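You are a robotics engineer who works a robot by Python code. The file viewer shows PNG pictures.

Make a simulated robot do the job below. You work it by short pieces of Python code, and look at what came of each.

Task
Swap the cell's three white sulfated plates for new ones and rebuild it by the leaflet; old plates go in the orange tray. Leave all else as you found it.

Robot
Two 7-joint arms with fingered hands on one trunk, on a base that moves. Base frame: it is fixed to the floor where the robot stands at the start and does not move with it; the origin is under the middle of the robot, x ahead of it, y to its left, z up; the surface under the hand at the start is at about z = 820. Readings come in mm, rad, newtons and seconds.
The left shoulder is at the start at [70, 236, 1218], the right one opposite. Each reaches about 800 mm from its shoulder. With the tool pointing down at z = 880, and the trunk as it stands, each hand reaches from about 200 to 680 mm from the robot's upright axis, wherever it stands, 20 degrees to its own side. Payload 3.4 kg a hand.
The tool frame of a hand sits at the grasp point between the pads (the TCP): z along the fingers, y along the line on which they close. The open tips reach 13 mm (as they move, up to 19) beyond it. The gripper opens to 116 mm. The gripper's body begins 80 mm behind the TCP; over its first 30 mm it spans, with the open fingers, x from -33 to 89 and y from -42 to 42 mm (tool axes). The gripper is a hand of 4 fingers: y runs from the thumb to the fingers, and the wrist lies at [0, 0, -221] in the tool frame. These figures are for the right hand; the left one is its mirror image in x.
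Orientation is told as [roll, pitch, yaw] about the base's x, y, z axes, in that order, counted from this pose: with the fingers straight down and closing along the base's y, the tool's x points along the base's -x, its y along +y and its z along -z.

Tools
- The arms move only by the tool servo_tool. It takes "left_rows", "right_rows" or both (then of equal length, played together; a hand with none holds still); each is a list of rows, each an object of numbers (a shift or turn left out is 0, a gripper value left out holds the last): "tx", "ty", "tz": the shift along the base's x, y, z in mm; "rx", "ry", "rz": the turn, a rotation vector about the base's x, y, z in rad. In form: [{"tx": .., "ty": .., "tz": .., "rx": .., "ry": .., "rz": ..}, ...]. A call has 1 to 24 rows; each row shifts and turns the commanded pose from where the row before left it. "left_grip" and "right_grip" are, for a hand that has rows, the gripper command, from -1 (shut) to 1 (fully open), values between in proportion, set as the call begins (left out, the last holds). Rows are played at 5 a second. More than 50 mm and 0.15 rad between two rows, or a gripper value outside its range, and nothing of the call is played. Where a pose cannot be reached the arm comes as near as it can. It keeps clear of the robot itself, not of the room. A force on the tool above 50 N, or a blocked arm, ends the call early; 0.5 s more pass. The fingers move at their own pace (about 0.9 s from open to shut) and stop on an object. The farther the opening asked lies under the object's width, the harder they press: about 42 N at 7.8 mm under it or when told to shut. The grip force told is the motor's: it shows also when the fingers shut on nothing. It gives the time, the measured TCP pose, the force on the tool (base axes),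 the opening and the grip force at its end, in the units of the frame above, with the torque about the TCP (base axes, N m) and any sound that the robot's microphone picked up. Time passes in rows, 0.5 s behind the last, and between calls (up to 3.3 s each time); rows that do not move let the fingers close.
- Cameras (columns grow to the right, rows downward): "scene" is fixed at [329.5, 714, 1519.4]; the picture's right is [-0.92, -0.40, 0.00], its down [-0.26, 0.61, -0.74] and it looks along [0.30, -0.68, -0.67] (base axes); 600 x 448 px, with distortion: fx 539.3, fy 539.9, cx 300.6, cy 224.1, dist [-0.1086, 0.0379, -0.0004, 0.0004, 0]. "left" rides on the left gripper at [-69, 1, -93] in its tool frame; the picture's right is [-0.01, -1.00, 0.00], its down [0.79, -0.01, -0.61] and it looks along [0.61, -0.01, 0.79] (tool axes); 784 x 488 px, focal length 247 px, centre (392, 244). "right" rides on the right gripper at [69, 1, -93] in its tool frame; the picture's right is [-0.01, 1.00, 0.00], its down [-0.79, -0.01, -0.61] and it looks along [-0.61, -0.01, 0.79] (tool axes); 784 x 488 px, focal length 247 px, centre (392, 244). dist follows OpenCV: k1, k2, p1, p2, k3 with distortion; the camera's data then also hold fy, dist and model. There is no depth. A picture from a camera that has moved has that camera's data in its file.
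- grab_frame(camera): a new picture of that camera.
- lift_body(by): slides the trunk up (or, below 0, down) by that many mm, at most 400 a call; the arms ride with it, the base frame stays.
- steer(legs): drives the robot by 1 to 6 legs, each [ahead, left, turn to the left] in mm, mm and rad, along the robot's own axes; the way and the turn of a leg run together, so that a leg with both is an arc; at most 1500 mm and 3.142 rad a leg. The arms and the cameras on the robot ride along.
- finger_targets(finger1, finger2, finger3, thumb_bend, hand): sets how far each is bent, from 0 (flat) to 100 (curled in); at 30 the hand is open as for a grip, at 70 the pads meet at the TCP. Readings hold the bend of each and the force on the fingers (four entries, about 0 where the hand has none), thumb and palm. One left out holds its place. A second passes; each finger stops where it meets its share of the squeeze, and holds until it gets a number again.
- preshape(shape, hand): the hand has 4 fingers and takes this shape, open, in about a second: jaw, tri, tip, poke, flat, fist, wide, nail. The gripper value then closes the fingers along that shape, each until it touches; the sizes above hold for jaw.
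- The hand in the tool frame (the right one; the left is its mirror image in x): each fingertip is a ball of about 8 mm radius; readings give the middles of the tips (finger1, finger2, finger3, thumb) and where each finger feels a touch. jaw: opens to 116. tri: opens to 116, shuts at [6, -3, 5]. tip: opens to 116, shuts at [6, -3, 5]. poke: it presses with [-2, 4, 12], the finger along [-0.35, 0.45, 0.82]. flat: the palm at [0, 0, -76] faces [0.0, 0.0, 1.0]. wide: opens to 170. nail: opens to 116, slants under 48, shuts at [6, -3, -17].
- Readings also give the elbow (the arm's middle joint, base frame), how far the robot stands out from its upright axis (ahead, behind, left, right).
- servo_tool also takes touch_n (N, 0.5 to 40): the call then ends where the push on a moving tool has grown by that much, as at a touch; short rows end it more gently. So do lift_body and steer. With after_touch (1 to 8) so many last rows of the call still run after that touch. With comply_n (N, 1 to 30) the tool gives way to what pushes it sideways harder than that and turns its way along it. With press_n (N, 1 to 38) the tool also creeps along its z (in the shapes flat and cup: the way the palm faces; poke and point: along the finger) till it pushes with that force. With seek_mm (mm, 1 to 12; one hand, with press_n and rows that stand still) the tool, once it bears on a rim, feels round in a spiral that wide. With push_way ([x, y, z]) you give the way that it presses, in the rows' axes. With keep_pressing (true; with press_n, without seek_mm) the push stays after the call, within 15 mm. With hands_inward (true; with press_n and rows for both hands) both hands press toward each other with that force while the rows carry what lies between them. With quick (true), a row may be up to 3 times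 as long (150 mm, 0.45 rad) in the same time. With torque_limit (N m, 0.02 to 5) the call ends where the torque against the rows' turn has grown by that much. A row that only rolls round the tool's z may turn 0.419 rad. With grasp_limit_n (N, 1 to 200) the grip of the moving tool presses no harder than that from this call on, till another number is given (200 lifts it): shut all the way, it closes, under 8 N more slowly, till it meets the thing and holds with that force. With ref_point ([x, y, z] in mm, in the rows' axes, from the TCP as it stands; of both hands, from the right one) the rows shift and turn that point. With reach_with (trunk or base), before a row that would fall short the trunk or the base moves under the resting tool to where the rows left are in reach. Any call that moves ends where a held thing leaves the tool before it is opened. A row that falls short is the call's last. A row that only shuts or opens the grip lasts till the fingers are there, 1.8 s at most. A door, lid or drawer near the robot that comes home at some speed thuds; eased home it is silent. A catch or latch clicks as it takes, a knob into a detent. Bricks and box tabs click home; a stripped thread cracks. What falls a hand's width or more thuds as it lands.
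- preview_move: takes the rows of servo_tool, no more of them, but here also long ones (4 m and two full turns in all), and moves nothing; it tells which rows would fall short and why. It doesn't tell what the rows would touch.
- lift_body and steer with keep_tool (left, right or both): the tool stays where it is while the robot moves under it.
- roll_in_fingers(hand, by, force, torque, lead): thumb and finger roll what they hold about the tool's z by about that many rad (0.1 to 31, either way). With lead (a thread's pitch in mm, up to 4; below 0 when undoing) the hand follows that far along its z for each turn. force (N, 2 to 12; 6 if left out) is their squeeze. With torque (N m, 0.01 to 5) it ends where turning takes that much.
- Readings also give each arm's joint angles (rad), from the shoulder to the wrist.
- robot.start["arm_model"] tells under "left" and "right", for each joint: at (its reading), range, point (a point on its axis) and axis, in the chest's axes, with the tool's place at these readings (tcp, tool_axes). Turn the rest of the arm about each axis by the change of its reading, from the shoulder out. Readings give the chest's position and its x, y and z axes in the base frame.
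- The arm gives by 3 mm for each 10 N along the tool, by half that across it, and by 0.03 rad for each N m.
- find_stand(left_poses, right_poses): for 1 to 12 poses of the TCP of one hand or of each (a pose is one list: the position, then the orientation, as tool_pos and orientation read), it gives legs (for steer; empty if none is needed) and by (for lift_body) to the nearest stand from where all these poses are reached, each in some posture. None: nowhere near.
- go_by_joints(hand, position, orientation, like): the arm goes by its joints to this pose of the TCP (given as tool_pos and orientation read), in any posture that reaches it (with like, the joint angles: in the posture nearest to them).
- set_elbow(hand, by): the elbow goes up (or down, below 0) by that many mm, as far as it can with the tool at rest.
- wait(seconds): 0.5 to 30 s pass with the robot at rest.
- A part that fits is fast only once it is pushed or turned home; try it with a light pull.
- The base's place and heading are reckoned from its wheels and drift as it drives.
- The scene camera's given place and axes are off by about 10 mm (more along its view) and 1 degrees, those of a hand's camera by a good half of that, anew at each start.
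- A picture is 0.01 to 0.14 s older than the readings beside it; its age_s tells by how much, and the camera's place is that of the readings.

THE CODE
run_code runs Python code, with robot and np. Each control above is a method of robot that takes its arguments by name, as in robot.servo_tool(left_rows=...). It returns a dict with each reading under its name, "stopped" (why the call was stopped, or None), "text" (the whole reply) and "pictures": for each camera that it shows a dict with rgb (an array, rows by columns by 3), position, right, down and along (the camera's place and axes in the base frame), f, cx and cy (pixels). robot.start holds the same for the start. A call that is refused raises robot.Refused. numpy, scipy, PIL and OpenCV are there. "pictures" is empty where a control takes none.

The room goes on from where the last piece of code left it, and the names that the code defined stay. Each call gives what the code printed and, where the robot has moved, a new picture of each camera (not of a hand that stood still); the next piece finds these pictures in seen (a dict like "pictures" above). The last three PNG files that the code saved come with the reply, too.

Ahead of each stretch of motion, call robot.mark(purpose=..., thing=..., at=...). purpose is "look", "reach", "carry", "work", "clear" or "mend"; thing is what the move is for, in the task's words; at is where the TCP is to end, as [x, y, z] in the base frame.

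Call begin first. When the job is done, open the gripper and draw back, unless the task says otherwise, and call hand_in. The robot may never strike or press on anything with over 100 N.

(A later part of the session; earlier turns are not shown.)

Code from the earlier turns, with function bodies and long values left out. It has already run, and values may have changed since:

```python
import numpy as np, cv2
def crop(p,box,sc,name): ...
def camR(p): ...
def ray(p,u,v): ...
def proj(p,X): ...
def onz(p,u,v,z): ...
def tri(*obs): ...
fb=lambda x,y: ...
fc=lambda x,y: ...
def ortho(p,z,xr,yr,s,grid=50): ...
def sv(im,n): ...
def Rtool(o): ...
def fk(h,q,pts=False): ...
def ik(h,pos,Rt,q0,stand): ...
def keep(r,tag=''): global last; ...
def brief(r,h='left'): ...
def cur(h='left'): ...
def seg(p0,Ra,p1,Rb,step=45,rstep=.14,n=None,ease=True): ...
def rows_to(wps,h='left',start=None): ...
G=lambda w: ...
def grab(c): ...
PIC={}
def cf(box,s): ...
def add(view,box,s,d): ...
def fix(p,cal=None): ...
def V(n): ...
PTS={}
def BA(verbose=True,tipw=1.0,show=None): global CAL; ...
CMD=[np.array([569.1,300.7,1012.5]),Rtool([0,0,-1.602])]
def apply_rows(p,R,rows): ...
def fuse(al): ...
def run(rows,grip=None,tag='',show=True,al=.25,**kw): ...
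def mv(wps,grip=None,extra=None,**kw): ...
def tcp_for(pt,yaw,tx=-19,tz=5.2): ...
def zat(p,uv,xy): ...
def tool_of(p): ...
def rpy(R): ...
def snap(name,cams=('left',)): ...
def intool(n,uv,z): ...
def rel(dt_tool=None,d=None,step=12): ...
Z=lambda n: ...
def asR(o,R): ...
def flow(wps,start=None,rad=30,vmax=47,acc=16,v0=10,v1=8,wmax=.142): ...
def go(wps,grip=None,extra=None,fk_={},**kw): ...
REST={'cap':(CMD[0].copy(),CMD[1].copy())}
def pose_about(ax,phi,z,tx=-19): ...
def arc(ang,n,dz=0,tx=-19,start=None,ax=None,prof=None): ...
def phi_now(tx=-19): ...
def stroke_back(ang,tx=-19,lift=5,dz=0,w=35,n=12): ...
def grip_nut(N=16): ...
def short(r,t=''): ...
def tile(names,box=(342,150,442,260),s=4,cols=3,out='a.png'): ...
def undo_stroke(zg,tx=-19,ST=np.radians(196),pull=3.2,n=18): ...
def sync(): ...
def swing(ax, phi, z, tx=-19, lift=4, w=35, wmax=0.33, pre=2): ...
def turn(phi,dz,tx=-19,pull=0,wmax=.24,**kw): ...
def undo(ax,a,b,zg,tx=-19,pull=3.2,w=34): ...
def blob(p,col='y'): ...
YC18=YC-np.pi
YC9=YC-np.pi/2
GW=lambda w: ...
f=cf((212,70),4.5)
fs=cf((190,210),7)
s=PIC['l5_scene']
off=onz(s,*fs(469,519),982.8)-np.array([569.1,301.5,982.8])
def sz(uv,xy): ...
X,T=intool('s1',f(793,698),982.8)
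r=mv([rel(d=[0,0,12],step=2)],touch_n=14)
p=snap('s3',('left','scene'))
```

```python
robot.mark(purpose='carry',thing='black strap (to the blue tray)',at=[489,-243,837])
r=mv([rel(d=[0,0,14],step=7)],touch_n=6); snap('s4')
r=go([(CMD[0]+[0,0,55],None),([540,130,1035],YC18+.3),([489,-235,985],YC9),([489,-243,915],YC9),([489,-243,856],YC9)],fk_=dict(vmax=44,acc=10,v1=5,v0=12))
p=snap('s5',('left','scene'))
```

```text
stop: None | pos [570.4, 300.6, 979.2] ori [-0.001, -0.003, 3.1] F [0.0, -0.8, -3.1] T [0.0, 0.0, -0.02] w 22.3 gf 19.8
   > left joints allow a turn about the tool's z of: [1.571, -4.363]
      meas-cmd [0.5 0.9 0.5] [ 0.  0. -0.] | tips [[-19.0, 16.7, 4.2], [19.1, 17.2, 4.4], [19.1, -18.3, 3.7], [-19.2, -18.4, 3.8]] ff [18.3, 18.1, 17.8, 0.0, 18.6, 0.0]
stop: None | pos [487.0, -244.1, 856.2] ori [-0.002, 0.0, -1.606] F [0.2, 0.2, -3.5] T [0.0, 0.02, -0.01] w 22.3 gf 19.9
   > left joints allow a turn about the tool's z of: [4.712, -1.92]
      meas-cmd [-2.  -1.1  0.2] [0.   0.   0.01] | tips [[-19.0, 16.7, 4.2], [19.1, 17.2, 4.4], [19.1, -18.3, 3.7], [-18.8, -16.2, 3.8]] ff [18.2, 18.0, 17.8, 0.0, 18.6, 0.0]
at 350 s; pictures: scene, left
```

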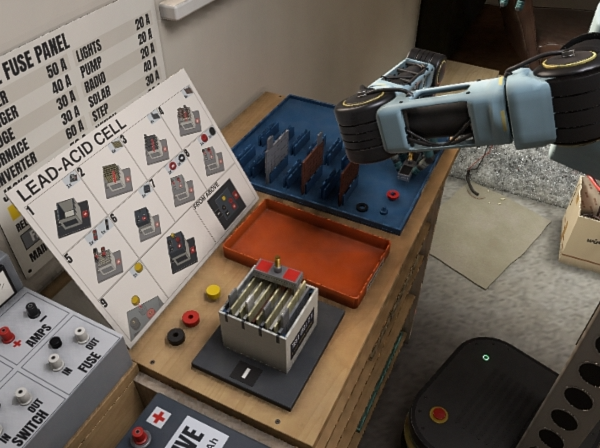

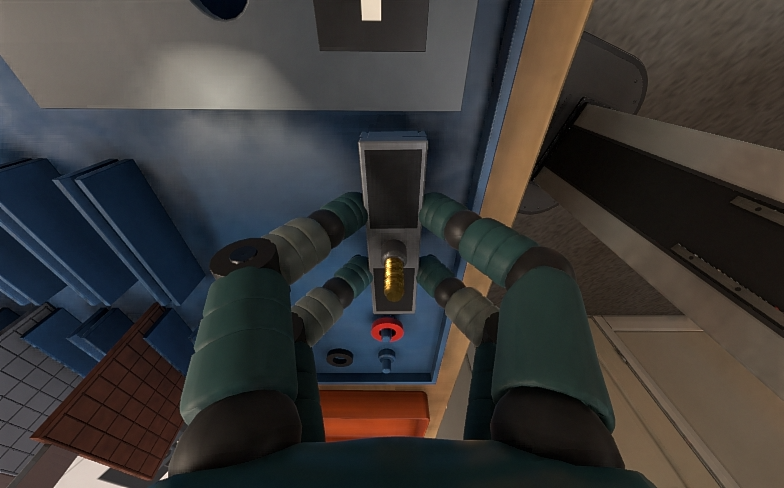

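```python
r=mv([rel(d=[1,0,-12],step=6),rel(d=[1,0,-26],step=2)],touch_n=3.5)
REST['bstrap']=(CMD[0].copy(),CMD[1].copy()); snap('s6')
if r['stopped']:
    robot.mark(purpose='clear',thing='black strap',at=list(CMD[0]+[0,0,60]))
    r=run(Z(3)+flow([(CMD[0]+[0,0,60],None)],v1=25),grip=GW(33)); snap('s7')
    robot.mark(purpose='reach',thing='red strap',at=[566.6,242,952])
    r=go([([490,-235,990],YC9),([540,60,1040],YC18+.4),([566.6,242,1040],YC18),([566.6,242,1003],YC18)],fk_=dict(vmax=46,acc=12,v0=25,v1=6))
    p=snap('s8',('left','scene')); crop(p,(292,70,592,330),4.5,'a.png'); crop(PIC['s7'],(272,60,512,340),3.5,'b.png')
```

```text
stop: stopped in row 8 (left hand): the force on the tool changed by as much as was asked; the commanded pose now lies on the row's line, as far along as the tool got | pos [490.2, -244.6, 839.7] ori [-0.002, 0.0, -1.606] F [-0.7, 0.4, -1.8] T [0.01, -0.01, 0.0] w 22.3 gf 20.0
   > left joints allow a turn about the tool's z of: [4.712, -2.094]
   > stopped in row 8 (left hand): the force on the tool changed by as much as was asked; the commanded pose now lies on the row's line, as far along as the tool got
      meas-cmd [ 0.7 -1.3  9.7] [0. 0. 0.] | tips [[-19.0, 16.7, 4.2], [19.1, 17.2, 4.4], [19.1, -18.3, 3.7], [-18.9, -17.6, 3.8]] ff [19.8, 18.3, 19.4, 0.0, 18.5, 0.1]
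stop: None | pos [490.0, -243.2, 900.0] ori [-0.002, 0.0, -1.606] F [-0.2, 0.2, -0.1] T [-0.01, -0.02, -0.02] w 32.5 gf 0.0
   > left joints allow a turn about the tool's z of: [4.712, -1.571]
      meas-cmd [-0.2  1.4  0.3] [ 0.  0. -0.] | tips [[-19.0, 23.6, 4.9], [18.7, 25.5, 3.6], [19.0, -25.3, 5.3], [-19.2, -23.8, 5.1]] ff [0.0, 0.0, 0.0, 0.1, 0.1, 0.1]
stop: None | pos [567.0, 243.0, 1001.4] ori [0.0, -0.002, 3.101] F [-0.6, 0.1, 0.3] T [0.02, -0.02, 0.0] w 32.3 gf 0.0
   > left joints allow a turn about the tool's z of: [1.745, -4.189]
      meas-cmd [ 0.4  1.  -1.6] [0. 0. 0.] | tips [[-19.0, 23.6, 4.9], [18.7, 25.5, 3.6], [19.5, -24.9, 5.4], [-19.2, -23.8, 5.1]] ff [0.1, 0.1, 0.0, 0.0, 0.0, 0.1]
at 360 s; pictures: scene, left, a.png, b.png
```

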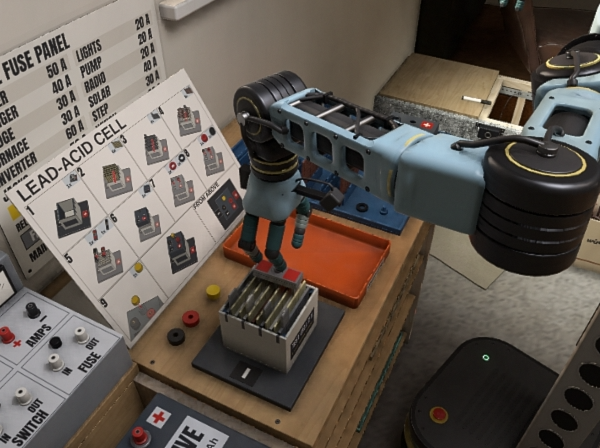

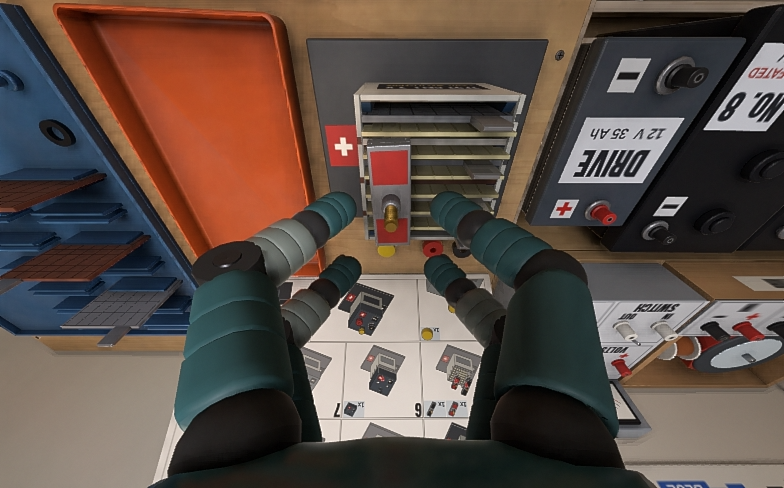

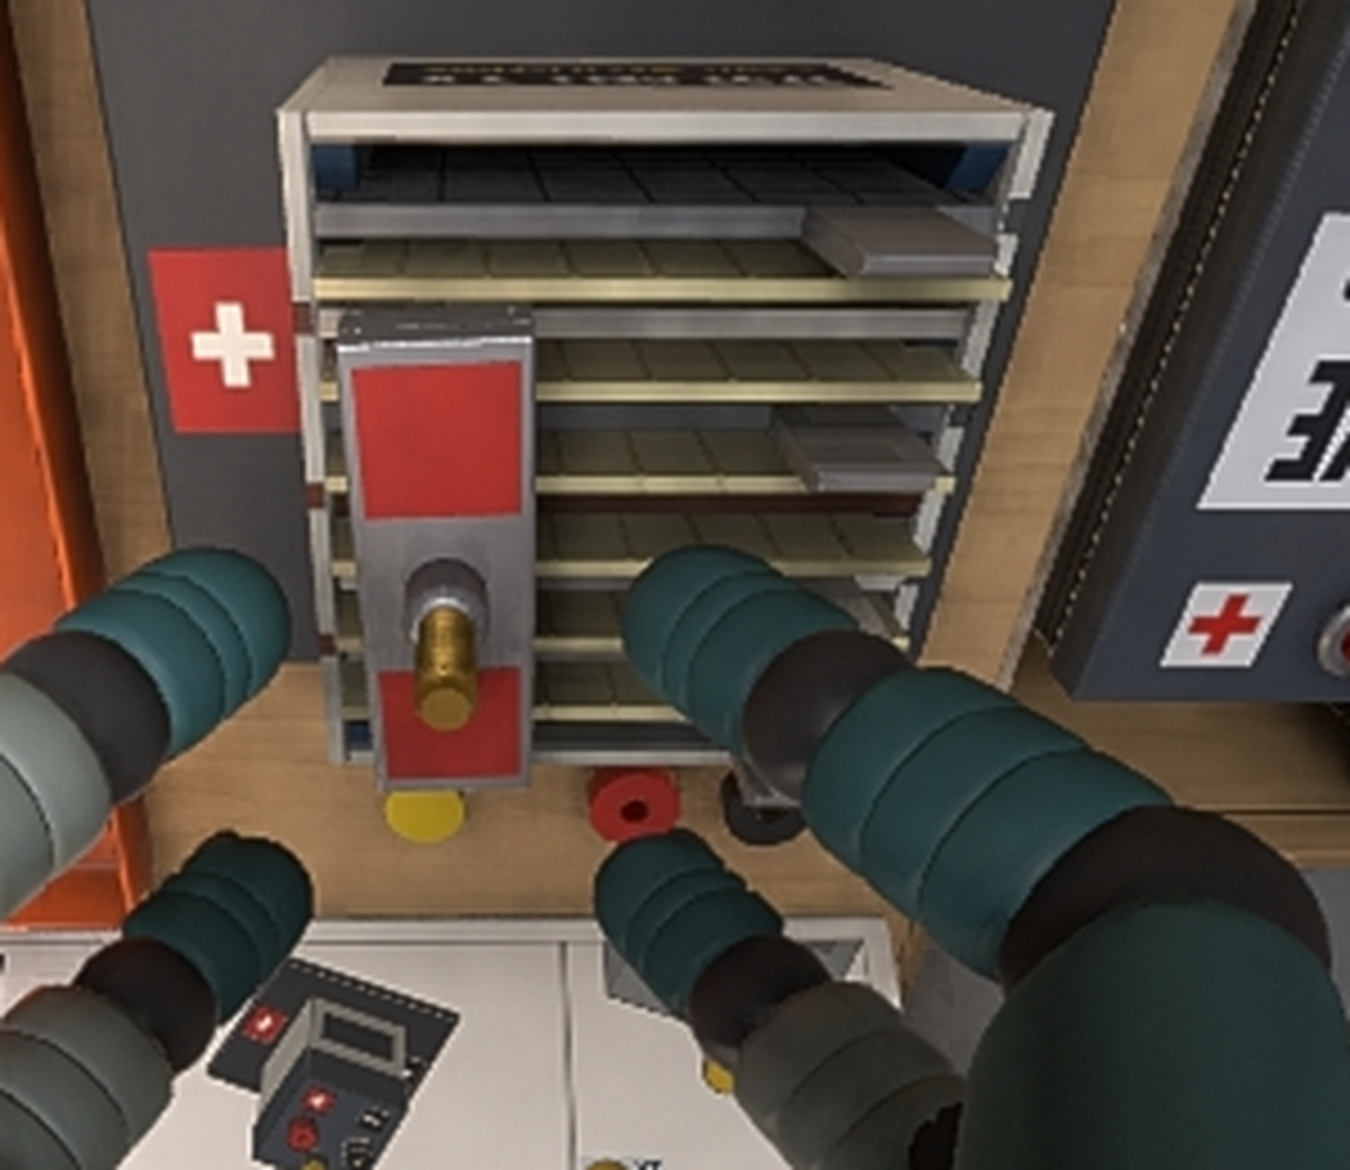

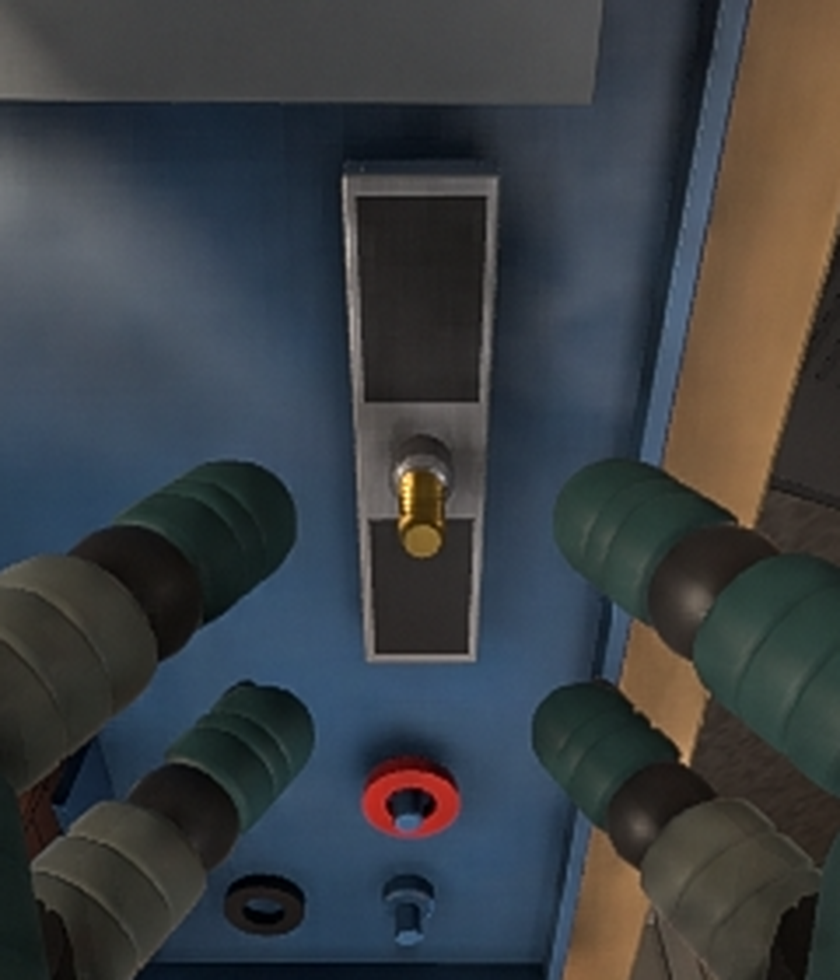

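```python
f=cf((292,70),4.5)
X,T=intool('s8',f(444,706),983.2); print(X,T)
r=mv([rel([T[0],T[1],16],step=16),rel([T[0],T[1],T[2]+30.5],step=8)],touch_n=6)
r=run(Z(7),grip=-1,grasp_limit_n=20); print(r['left_touch']); snap('s9')
RSG=(CMD[0].copy(),CMD[1].copy())
robot.mark(purpose='carry',thing='red strap (to the blue tray)',at=[546,-243,839])
r=mv([rel(d=[0,0,10],step=2.5),rel(d=[0,0,26],step=8)],touch_n=10); snap('s10')
if not r['stopped']:
    r=go([(CMD[0]+[0,0,42],None),([545,80,1025],YC18+.4),([543,-235,1000],YC9),([546,-243,935],YC9),([546,-243,858],YC9)],fk_=dict(vmax=44,acc=10,v1=5,v0=12))
    p=snap('s11',('left','scene')); tile(['s9','s10'],box=(282,80,562,350),s=2.6,cols=2); crop(PIC['s11_scene'],(200,240,330,380),8,'b.png')
```

```text
[565.35 241.89 983.2 ] [ 0.06  1.43 18.95]
stop: None | pos [566.6, 240.9, 953.1] ori [0.0, -0.002, 3.101] F [-0.5, -0.4, 0.0] T [-0.01, 0.0, 0.01] w 32.3 gf 0.1
   > left joints allow a turn about the tool's z of: [1.745, -4.189]
      meas-cmd [-0.1  0.1 -0.1] [0. 0. 0.] | tips [[-19.0, 23.6, 4.9], [18.7, 25.5, 3.6], [19.5, -24.9, 5.4], [-19.2, -23.8, 5.1]] ff [0.0, 0.1, 0.0, 0.1, 0.0, 0.0]
stop: None | pos [566.0, 241.6, 951.7] ori [0.0, -0.002, 3.101] F [0.4, 1.0, -0.1] T [0.0, -0.03, -0.01] w 20.1 gf 19.5
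   > left joints allow a turn about the tool's z of: [1.745, -4.189]
      meas-cmd [-0.7  0.8 -1.4] [0. 0. 0.] | tips [[-19.0, 19.2, 4.4], [18.9, 18.4, 4.0], [19.3, -17.4, 4.4], [-18.9, -16.1, 4.3]] ff [18.7, 17.8, 17.2, 0.0, 20.6, 0.0]
[[-19.0, 14.5, 4.2], [17.8, 13.1, 3.7], [19.0, -11.2, 4.1], [-18.8, -11.3, 4.4]]
stop: None | pos [565.7, 242.0, 978.3] ori [0.0, -0.002, 3.101] F [0.0, -0.6, -3.4] T [0.02, 0.0, 0.01] w 19.7 gf 20.2
   > left joints allow a turn about the tool's z of: [1.745, -4.189]
      meas-cmd [-0.8  1.  -0.5] [0. 0. 0.] | tips [[-19.0, 19.2, 4.4], [18.9, 18.4, 4.0], [19.3, -17.4, 4.4], [-18.9, -16.1, 4.3]] ff [19.1, 18.8, 18.1, 0.0, 20.0, 0.1]
stop: None | pos [545.7, -243.2, 857.8] ori [-0.001, -0.001, -1.617] F [-0.6, 0.0, -3.2] T [-0.04, -0.03, -0.01] w 19.1 gf 20.1
   > left joints allow a turn about the tool's z of: [4.538, -1.571]
      meas-cmd [-0.3 -0.2 -0.2] [-0.    0.   -0.01] | tips [[-18.7, 18.5, 4.0], [19.1, 17.4, 3.9], [19.3, -17.4, 4.4], [-18.9, -16.1, 4.3]] ff [18.4, 19.1, 18.6, 0.0, 19.0, 0.0]
at 372 s; pictures: scene, left, a.png, b.png
```

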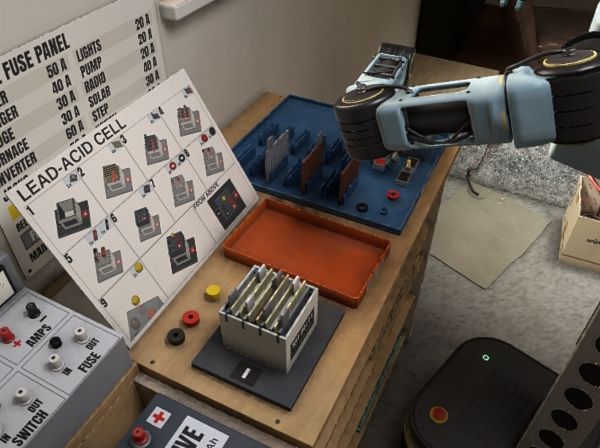

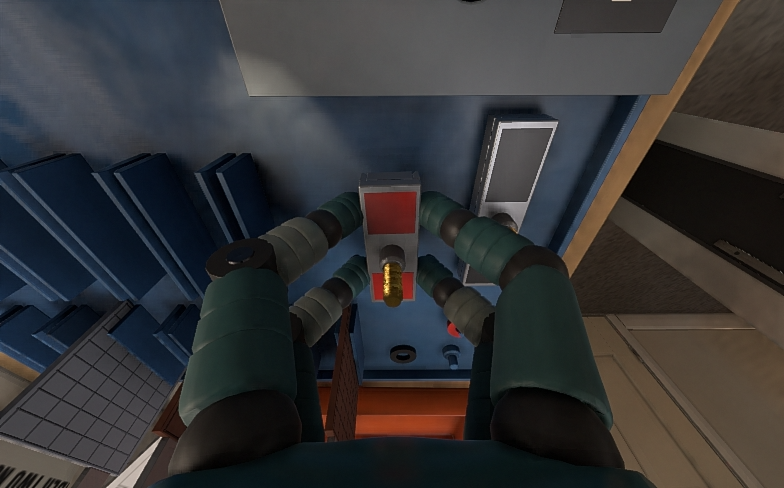

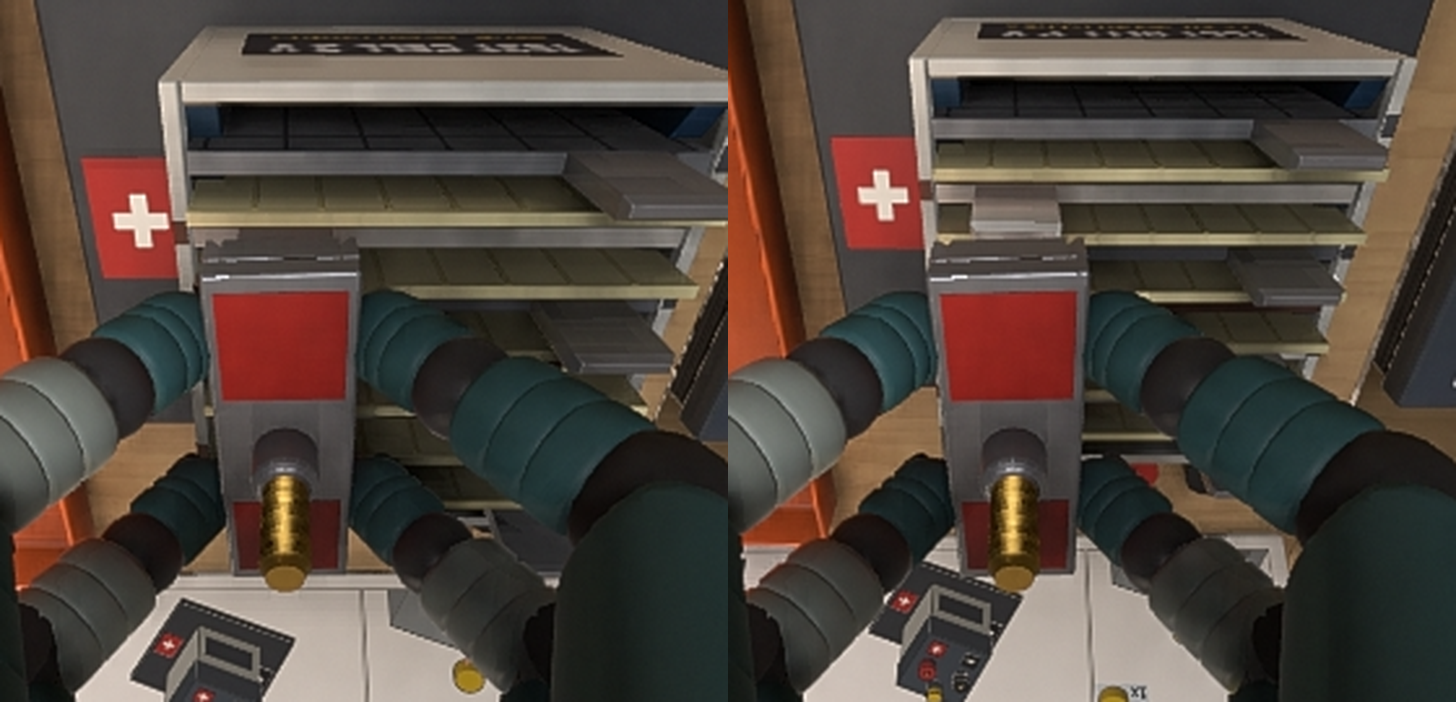

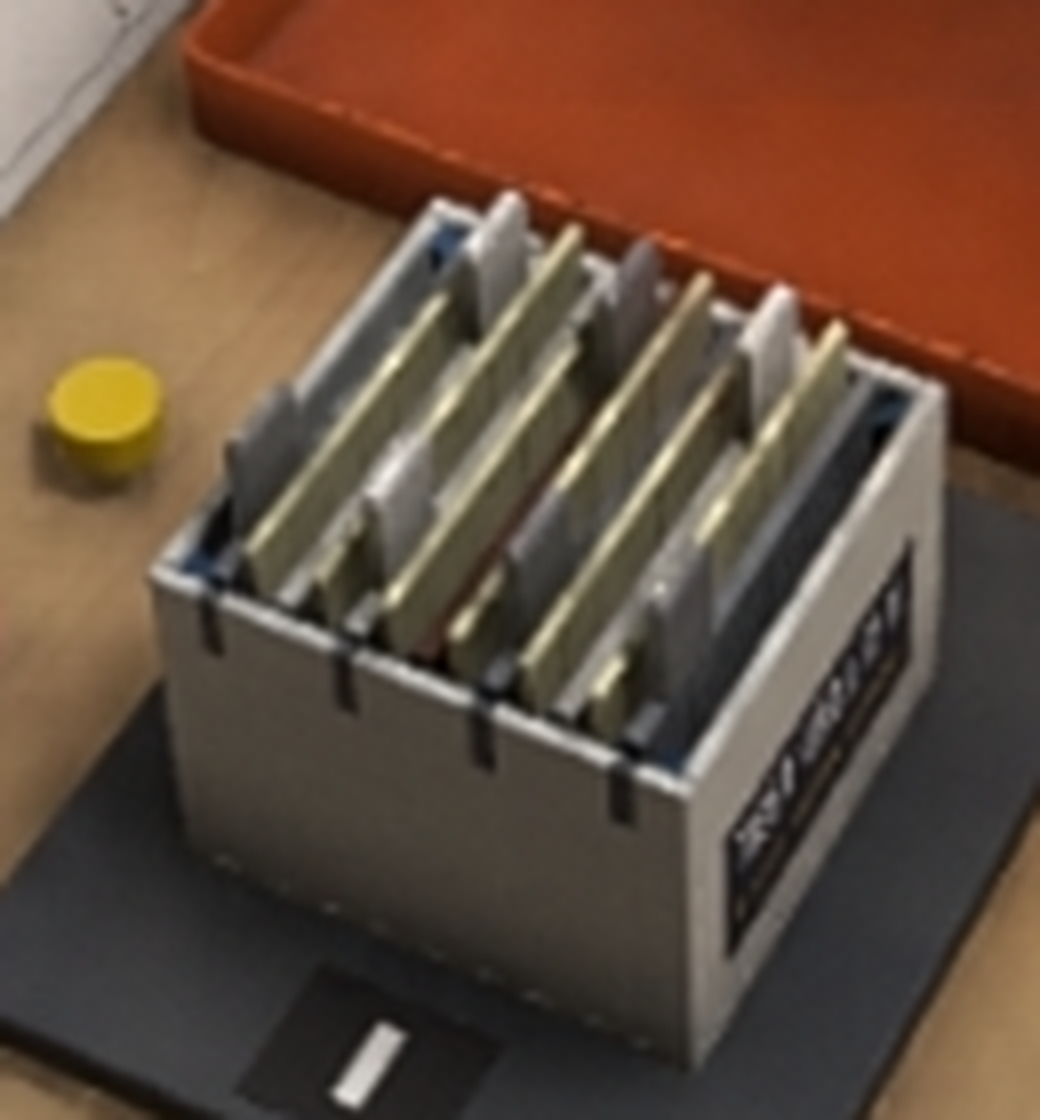

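```python
p=V('s11')
for z in (835,845,855): print(z,onz(p,250,153,z),onz(p,196,171,z),onz(p,166,153,z))
crop(PIC['s11'],(60,120,340,340),4.5,'a.png')
for k,uv in (('s5',(134,159)),): print(tri((V('s5'),134,159),(p,250,153)),tri((V('s5'),134,159),(p,166,153)))
```

```text
835 [ 608.25 -283.78  835.  ] [ 637.27 -276.6   835.  ] [ 646.48 -285.46  835.  ]
845 [ 602.51 -286.64  845.  ] [ 629.   -280.09  845.  ] [ 637.41 -288.18  845.  ]
855 [ 596.77 -289.51  855.  ] [ 620.74 -283.58  855.  ] [ 628.34 -290.9   855.  ]
(array([ 615.9, -280.1,  821.7]), [0.1, 0.1]) (array([ 932.5, -194.5,  518.9]), [5.0, 5.0])
at 372 s; pictures: a.png
```

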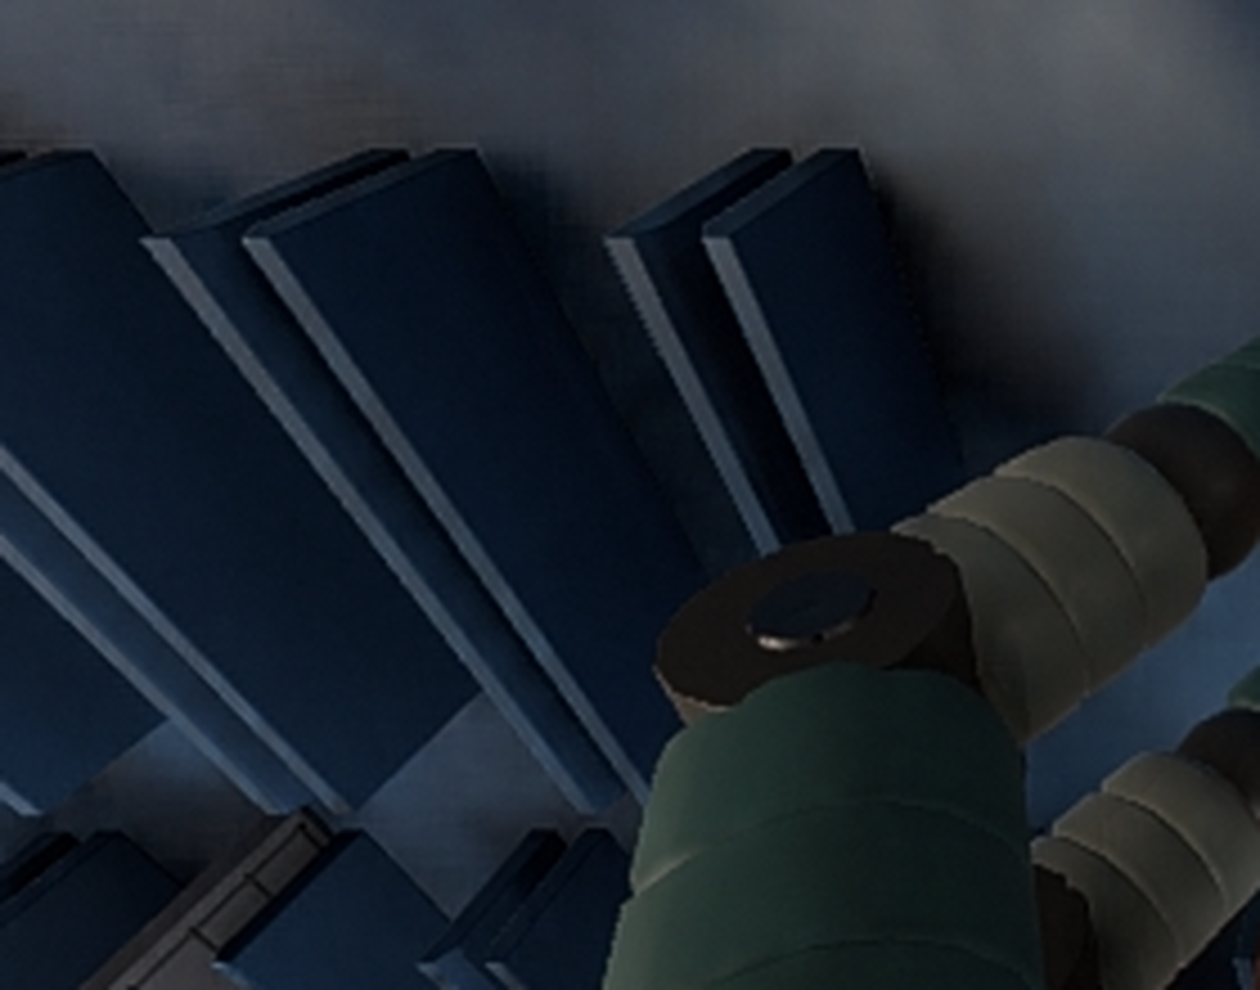

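```python
r=mv([rel(d=[0,0,-13],step=6.5),rel(d=[0,0,-27],step=2)],touch_n=3.5)
REST['rstrap']=(CMD[0].copy(),CMD[1].copy()); snap('s12')
if r['stopped']:
    robot.mark(purpose='clear',thing='red strap',at=list(CMD[0]+[0,0,60]))
    r=run(Z(3)+flow([(CMD[0]+[0,0,60],None)],v1=25),grip=GW(32)); snap('s13')
    t=tcp_for([583,301,0],YC18)
    robot.mark(purpose='reach',thing='white negative plate (its lug)',at=[t[0],t[1],944])
    r=go([([544,-235,1000],YC9),([560,100,1025],YC18+.4),([t[0],t[1],1025],YC18),([t[0],t[1],985],YC18)],fk_=dict(vmax=46,acc=12,v0=25,v1=6))
    p=snap('p1',('left','scene')); crop(p,(212,10,462,290),5,'a.png'); crop(PIC['s13'],(272,60,552,340),3.5,'b.png')
```

```text
stop: stopped in row 8 (left hand): the force on the tool changed by as much as was asked; the commanded pose now lies on the row's line, as far along as the tool got | pos [546.4, -244.4, 839.0] ori [-0.004, -0.002, -1.618] F [0.1, 0.1, -1.5] T [-0.03, 0.01, 0.0] w 19.1 gf 19.7
   > left joints allow a turn about the tool's z of: [4.538, -2.094]
   > stopped in row 8 (left hand): the force on the tool changed by as much as was asked; the commanded pose now lies on the row's line, as far along as the tool got
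      meas-cmd [ 0.5 -1.3  8. ] [-0.    0.   -0.01] | tips [[-18.7, 18.5, 4.0], [19.1, 17.4, 3.9], [19.3, -17.4, 4.4], [-18.9, -16.1, 4.3]] ff [18.5, 20.0, 19.5, 0.0, 20.8, 0.0]
stop: None | pos [545.9, -241.9, 899.4] ori [0.001, -0.001, -1.616] F [0.6, 0.5, -0.3] T [-0.02, 0.02, 0.01] w 31.5 gf 0.0
   > left joints allow a turn about the tool's z of: [4.538, -1.571]
      meas-cmd [-0.5  2.5  0.4] [ 0.   -0.01  0.  ] | tips [[-19.2, 24.5, 5.2], [19.6, 22.7, 5.0], [19.2, -24.1, 5.3], [-19.0, -24.3, 5.1]] ff [0.0, 0.1, 0.0, 0.0, 0.0, 0.1]
stop: None | pos [602.0, 300.3, 986.0] ori [0.006, 0.002, 3.106] F [0.3, -0.3, -0.5] T [0.03, -0.01, 0.03] w 31.5 gf 0.2
   > left joints allow a turn about the tool's z of: [1.571, -4.363]
      meas-cmd [0.  0.1 1. ] [-0.01 -0.    0.01] | tips [[-19.2, 24.5, 5.2], [18.6, 23.7, 5.4], [19.2, -24.1, 5.3], [-19.3, -24.2, 4.8]] ff [0.1, 0.1, 0.0, 0.1, 0.0, 0.0]
at 381 s; pictures: scene, left, a.png, b.png
```

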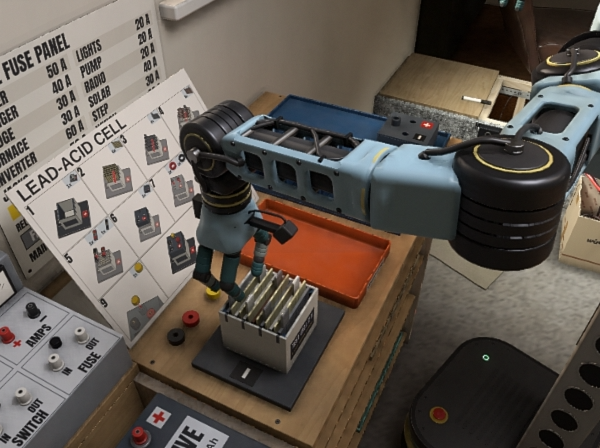

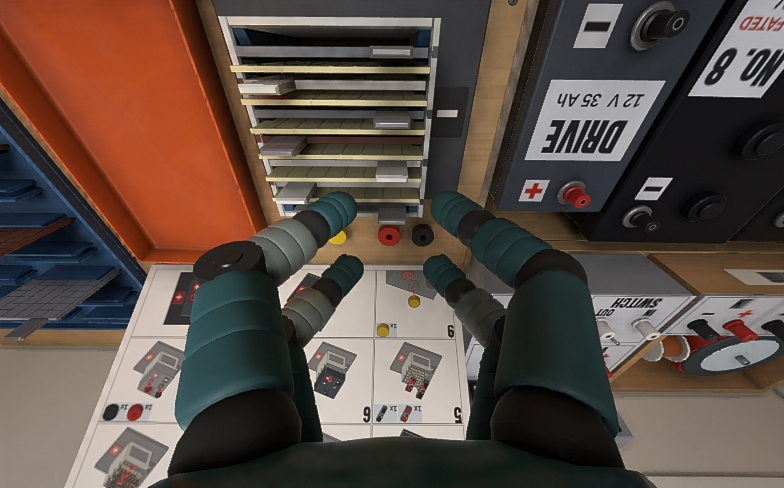

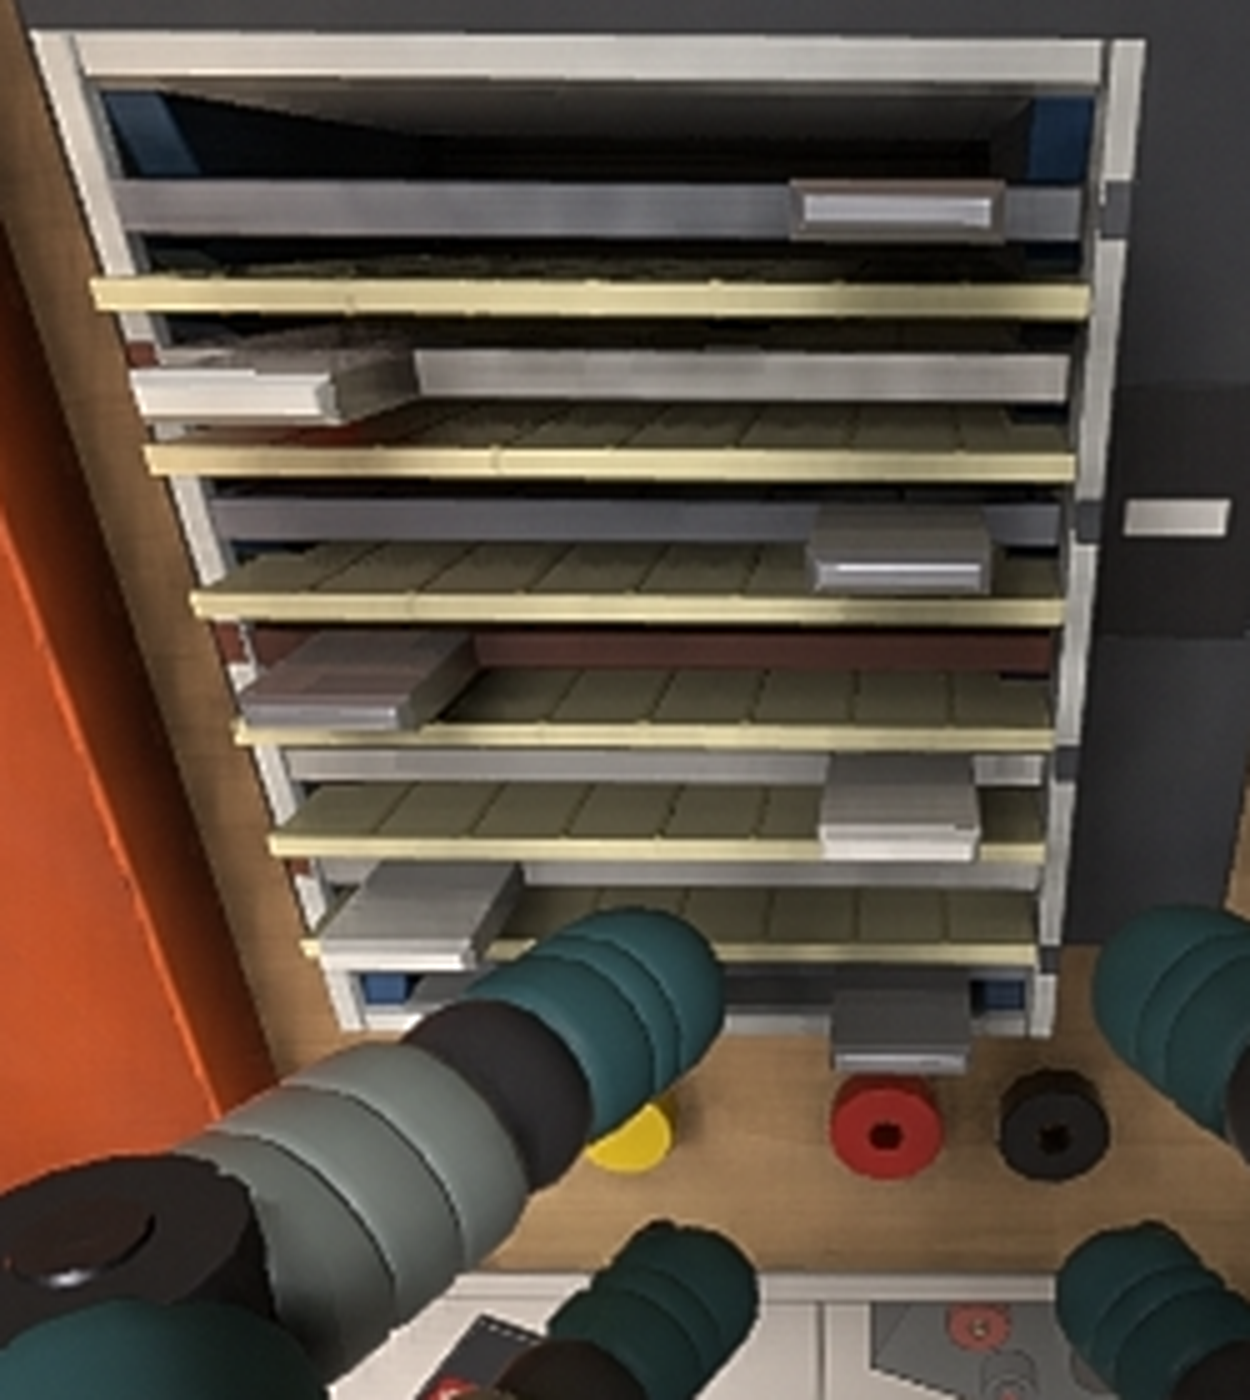

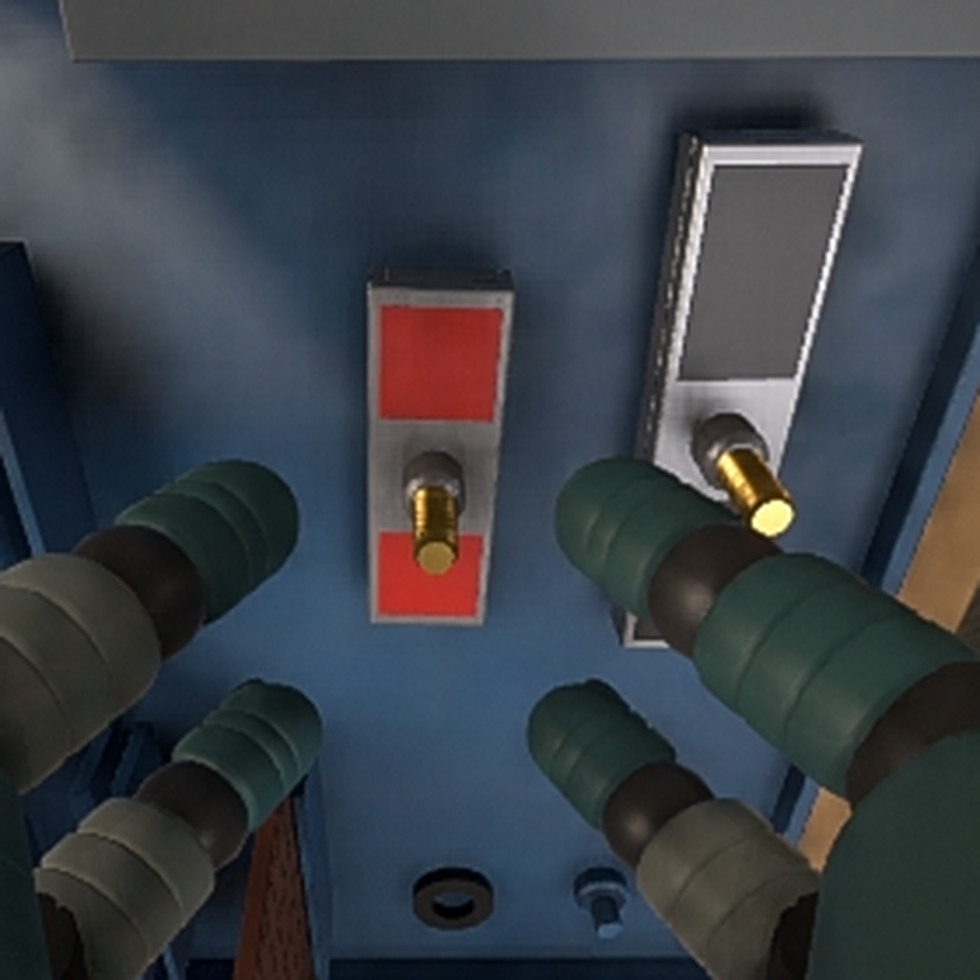

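```python
add('p1',(212,10),5,{'case_fr':(30,31),'case_fl':(1146,41),'case_bl':(1052,1037),'case_br':(341,1032),'lug1':(898,211),'lug3':(899,574),'s1r':(93,295),'s1l':(1089,301),'s2r':(147,461),'s2l':(1075,467),'s3l':(1063,611),'s4r':(236,733),'s4l':(1053,740),'s3r':(192,604),'rnut':(885,1137),'bnut':(1055,1138)})
add('s8',(292,70),4.5,{'case_fr':(279,110),'case_fl':(1054,111),'case_br':(331,762),'lug1':(928,263),'lug3':(875,481),'s1r':(314,290),'s1l':(1008,291),'s2r':(322,388),'s2l':(979,392),'s3r':(327,486),'s3l':(952,484),'s4r':(331,570),'s4l':(927,570),'rnut':(634,809)})
add('s1',(212,70),4.5,{'case_fr':(197,109),'case_fl':(963,112),'case_bl':(918,758),'s1r':(238,290),'s1l':(924,292),'bnut':(926,804)})
BA(show=('case_fr','case_fl','case_bl','case_br','lug1','lug3','s1r','s1l','s2r','s2l','s3r','s3l','s4r','s4l','rnut','bnut'))
f=cf((212,10),5);p=V('p1'); zl=(PTS['lug1'][2]+PTS['lug3'][2])/2
for k,uv in {1:(898,211),2:(228,401),3:(899,574),4:(322,716),5:(899,841),6:(394,954),7:(901,1062)}.items(): print(k,intool('p1',f(*uv),zl))
for z in (914,916,918,920): print(z,'plate1',onz(p,*f(120,207),z),onz(p,*f(1080,213),z),onz(p,*f(600,181),z),onz(p,*f(600,237),z),'p5',onz(p,*f(290,766),z),onz(p,*f(1041,772),z))
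print('lug w',onz(p,*f(789,210),zl-3),onz(p,*f(1005,210),zl-3))
```

```text
CAL [ 0.16 -4.33 -1.4 ] [ 0.27  0.08 -0.42] sd [0.25 0.29 0.39] [0.09 0.09 0.09]
[('c1', '[-19, 33.8, 5.3]', array([ 0.3, -1.3])), ('c1', '[-19, -33.8, 5.3]', array([ 0.5, -1.8])), ('c1', '[19, 33.8, 5.3]', array([0.6, 0.4])), ('c1', '[19, -33.8, 5.3]', array([-0.4,  0.3])), ('c2', '[-19, 20, 5.3]', array([ 0.4, -2. ])), ('c2', '[-19, -20, 5.3]', array([-0.5, -2.3])), ('c2', '[19, 19.3, 5.3]', array([0.6, 1.5])), ('c2', '[19, -20, 5.3]', array([0.6, 1.1])), ('c3', '[-19, 27.1, 5.2]', array([-0.5, -0.6])), ('c3', '[-19, -27.1, 5.2]', array([ 1. , -0.6])), ('c3', '[19, 27.1, 5.2]', array([-0.3,  1.4])), ('c3', '[19, -27.1, 5.2]', array([1.3, 1.3]))]
bnut [717.9 336.1 818.2] [13.9  2.2 18.2]
case_bl [626.4 323.  917.4] [4.  0.8 6. ]
case_br [620.6 217.3 919.2] [1.2 0.8 1.8]
case_fl [515.6 327.5 917.5] [0.3 0.4 1.5]
case_fr [511.2 221.6 917.7] [0.3 0.6 1.4]
lug1 [527.7 303.5 945.6] [0.3 0.3 1.3]
lug3 [555.7 302.5 945.5] [0.5 0.3 1.4]
rnut [706.  293.2 831.9] [3.4 0.6 4.4]
s1l [535.2 321.4 930.8] [0.4 0.4 1.5]
s1r [531.4 225.4 930.6] [0.4 0.6 1.3]
s2l [549.3 321.1 930. ] [0.5 0.5 1.6]
s2r [545.2 224.7 929.9] [0.5 0.6 1.4]
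s3l [563.3 320.4 930.1] [0.6 0.5 1.7]
s3r [559.2 224.2 930.8] [0.5 0.6 1.4]
s4l [577.6 319.8 930.1] [0.8 0.5 1.8]
s4r [573.8 223.2 929.6] [0.7 0.6 1.5]
1 (array([527.6 , 303.77, 945.54]), array([-73.97,   1.01,  39.25]))
2 (array([539.06, 242.67, 945.54]), array([-60.23,  61.64,  39.51]))
3 (array([555.53, 302.84, 945.54]), array([-46.03,   0.9 ,  39.33]))
4 (array([567.09, 242.12, 945.54]), array([-32.19,  61.14,  39.59]))
5 (array([582.79, 301.85, 945.54]), array([-18.74,   0.87,  39.41]))
6 (array([594.75, 241.7 , 945.54]), array([-4.54, 60.52, 39.67]))
7 (array([611.84, 301.04, 945.54]), array([10.32,  0.58, 39.49]))
914 plate1 [524.4  222.94 914.  ] [528.34 322.52 914.  ] [524.04 273.13 914.  ] [528.59 272.29 914.  ] p5 [582.84 220.77 914.  ] [587.04 320.48 914.  ]
916 plate1 [524.45 223.94 916.  ] [528.34 322.3  916.  ] [524.08 273.52 916.  ] [528.58 272.68 916.  ] p5 [582.17 221.8  916.  ] [586.31 320.28 916.  ]
918 plate1 [524.49 224.94 918.  ] [528.33 322.08 918.  ] [524.13 273.9  918.  ] [528.58 273.08 918.  ] p5 [581.49 222.83 918.  ] [585.58 320.08 918.  ]
920 plate1 [524.53 225.94 920.  ] [528.33 321.85 920.  ] [524.18 274.29 920.  ] [528.57 273.47 920.  ] p5 [580.82 223.86 920.  ] [584.85 319.88 920.  ]
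lug w [527.2  294.43 942.54] [527.84 312.91 942.54]
at 381 s; pictures: none, as the robot has not moved
```

```python
X,T=intool('p1',f(899,841),945.5)
r=mv([rel([T[0]+19,T[1],16],step=16),rel([T[0]+19,T[1],T[2]+3.0],step=7)],grip=GW(29),touch_n=4,grasp_limit_n=34)
p=snap('p2'); crop(p,(312,130,472,300),7,'a.png')
```

```text
stop: None | pos [602.2, 300.1, 941.2] ori [0.006, 0.002, 3.106] F [-0.4, 0.7, 0.3] T [-0.01, 0.0, -0.01] w 28.2 gf 0.1
   > left joints allow a turn about the tool's z of: [1.571, -4.363]
      meas-cmd [-0.   0.8 -1.6] [-0.01 -0.    0.  ] | tips [[-18.4, 23.1, 5.0], [18.3, 22.1, 4.7], [18.7, -23.4, 5.0], [-19.0, -23.4, 5.1]] ff [0.0, 0.1, 0.0, 0.0, 0.1, 0.1]
at 383 s; pictures: scene, left, a.png
```

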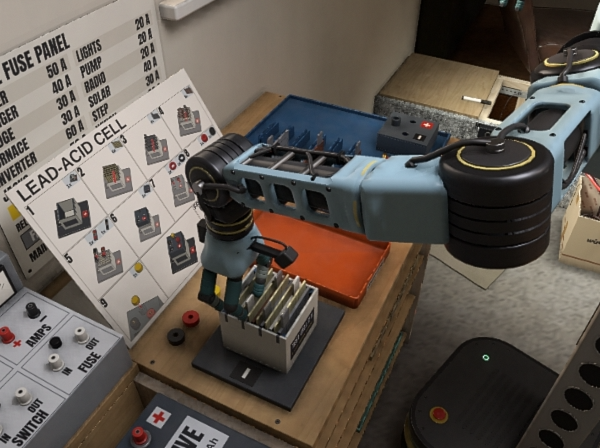

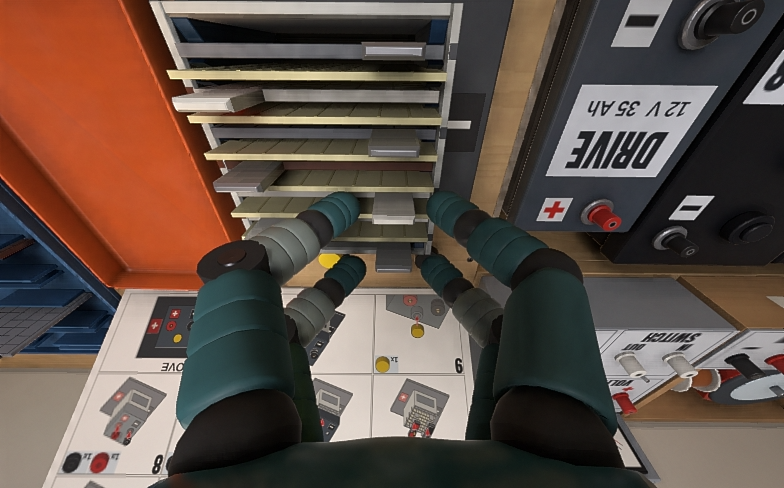

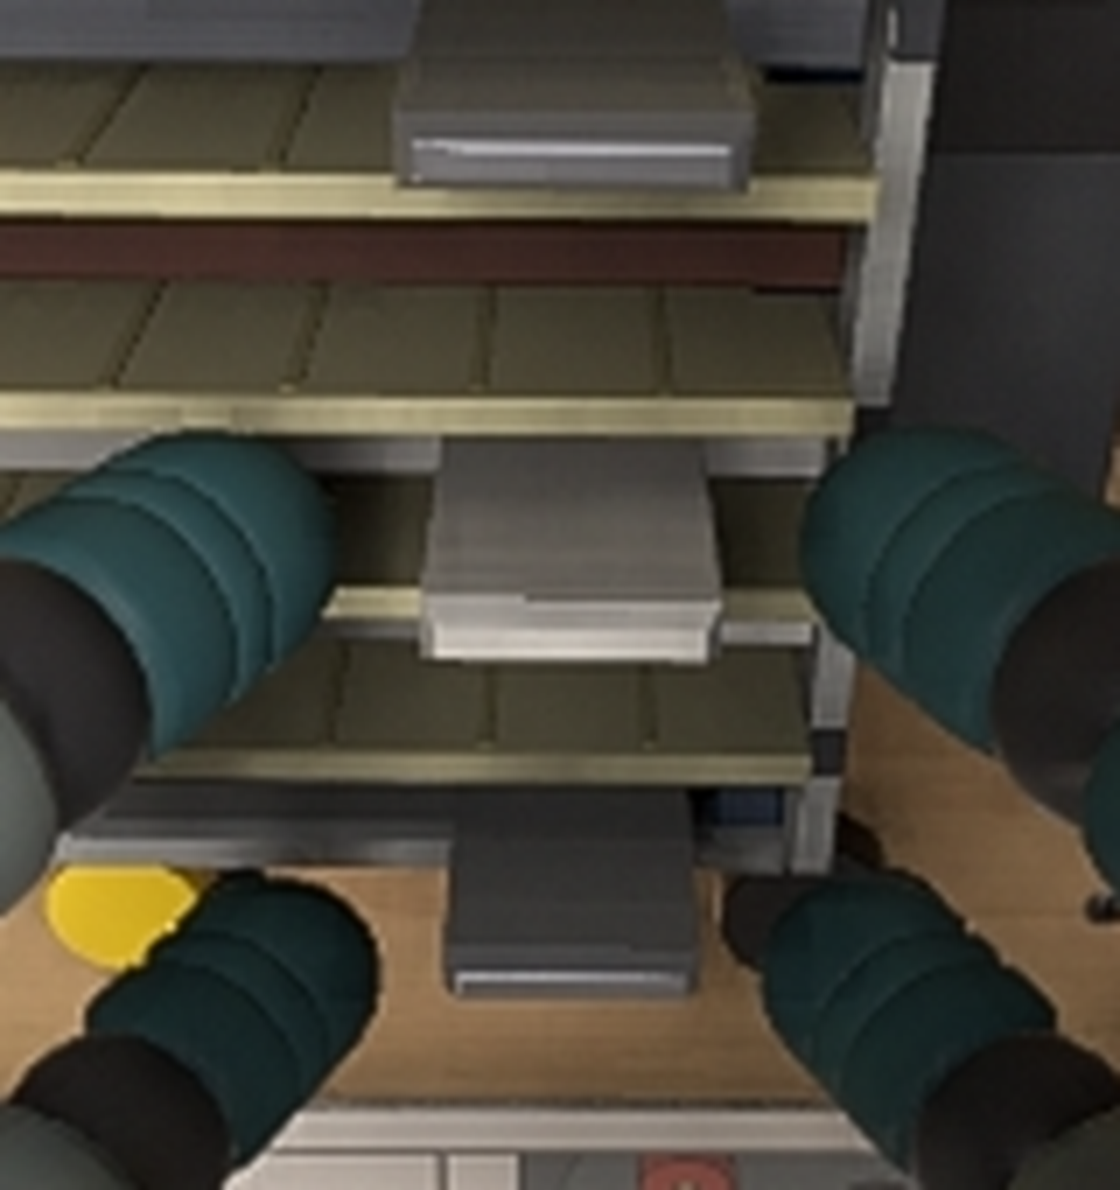

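```python
f=cf((312,130),7)
add('p2',(312,130),7,{'lug3':(571,152)})
X,T=intool('p2',f(570,638),945.5); print(X,T)
print(intool('p2',f(421,597),942.5),intool('p2',f(721,599),942.5))
if abs(T[0]+19)<1.3:
    r=keep(robot.finger_targets(finger1=76,thumb_bend=76,hand='left')); brief(r); print(r['left_fingertips'],r['left_finger forces'],r['left_touch'],r['left_bend'])
    snap('p3'); crop(PIC['p3'],(312,130,472,300),7,'a.png')
```

```text
[584.28 301.91 945.5 ] [-17.17   0.16  -2.65]
(array([582.9 , 292.77, 942.5 ]), array([-18.22,   9.34,   0.39])) (array([583.67, 311.26, 942.5 ]), array([-18.15,  -9.17,   0.31]))
at 383 s; pictures: none, as the robot has not moved
```

```python
def pinch(b=76):
    r=keep(robot.finger_targets(finger1=b,thumb_bend=b,hand='left')); brief(r); print('   ',r['left_fingertips'],r['left_finger forces'],r['left_touch'],r['left_bend']); return r
r=mv([rel([1.7,0,0],step=2)])
snap('p2b')
r=pinch()
snap('p3'); tile(['p2b','p3'],box=(332,150,452,280),s=5.5,cols=2)
```

```text
stop: None | pos [604.4, 299.2, 943.7] ori [0.006, 0.002, 3.106] F [-0.6, 0.1, 0.1] T [-0.02, 0.01, -0.01] w 28.2 gf 0.0
   > left joints allow a turn about the tool's z of: [1.571, -4.363]
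      meas-cmd [ 0.5 -0.2  1.3] [-0. -0.  0.] | tips [[-18.4, 23.1, 5.0], [18.3, 22.1, 4.7], [18.7, -23.4, 5.0], [-19.0, -23.4, 5.1]] ff [0.3, 0.0, 0.2, 0.1, 0.1, 0.1]
stop: None | pos [602.9, 303.9, 943.4] ori [0.004, 0.001, 3.102] F [-0.6, 9.2, 1.0] T [0.06, 0.06, -0.13] w 12.9 gf 18.9
    [[-18.3, 18.8, 5.2], [18.3, 22.1, 4.7], [18.7, -23.4, 5.0], [-18.4, -9.6, 5.3]] [13.8, 0.0, 0.1, 0.1, 23.5, 0.0] [[-17.6, 13.7, 5.1], None, None, [-17.6, -4.9, 5.6]] [63.0, 60.0, 60.0, 70.0]
at 385 s; pictures: scene, left, a.png
```

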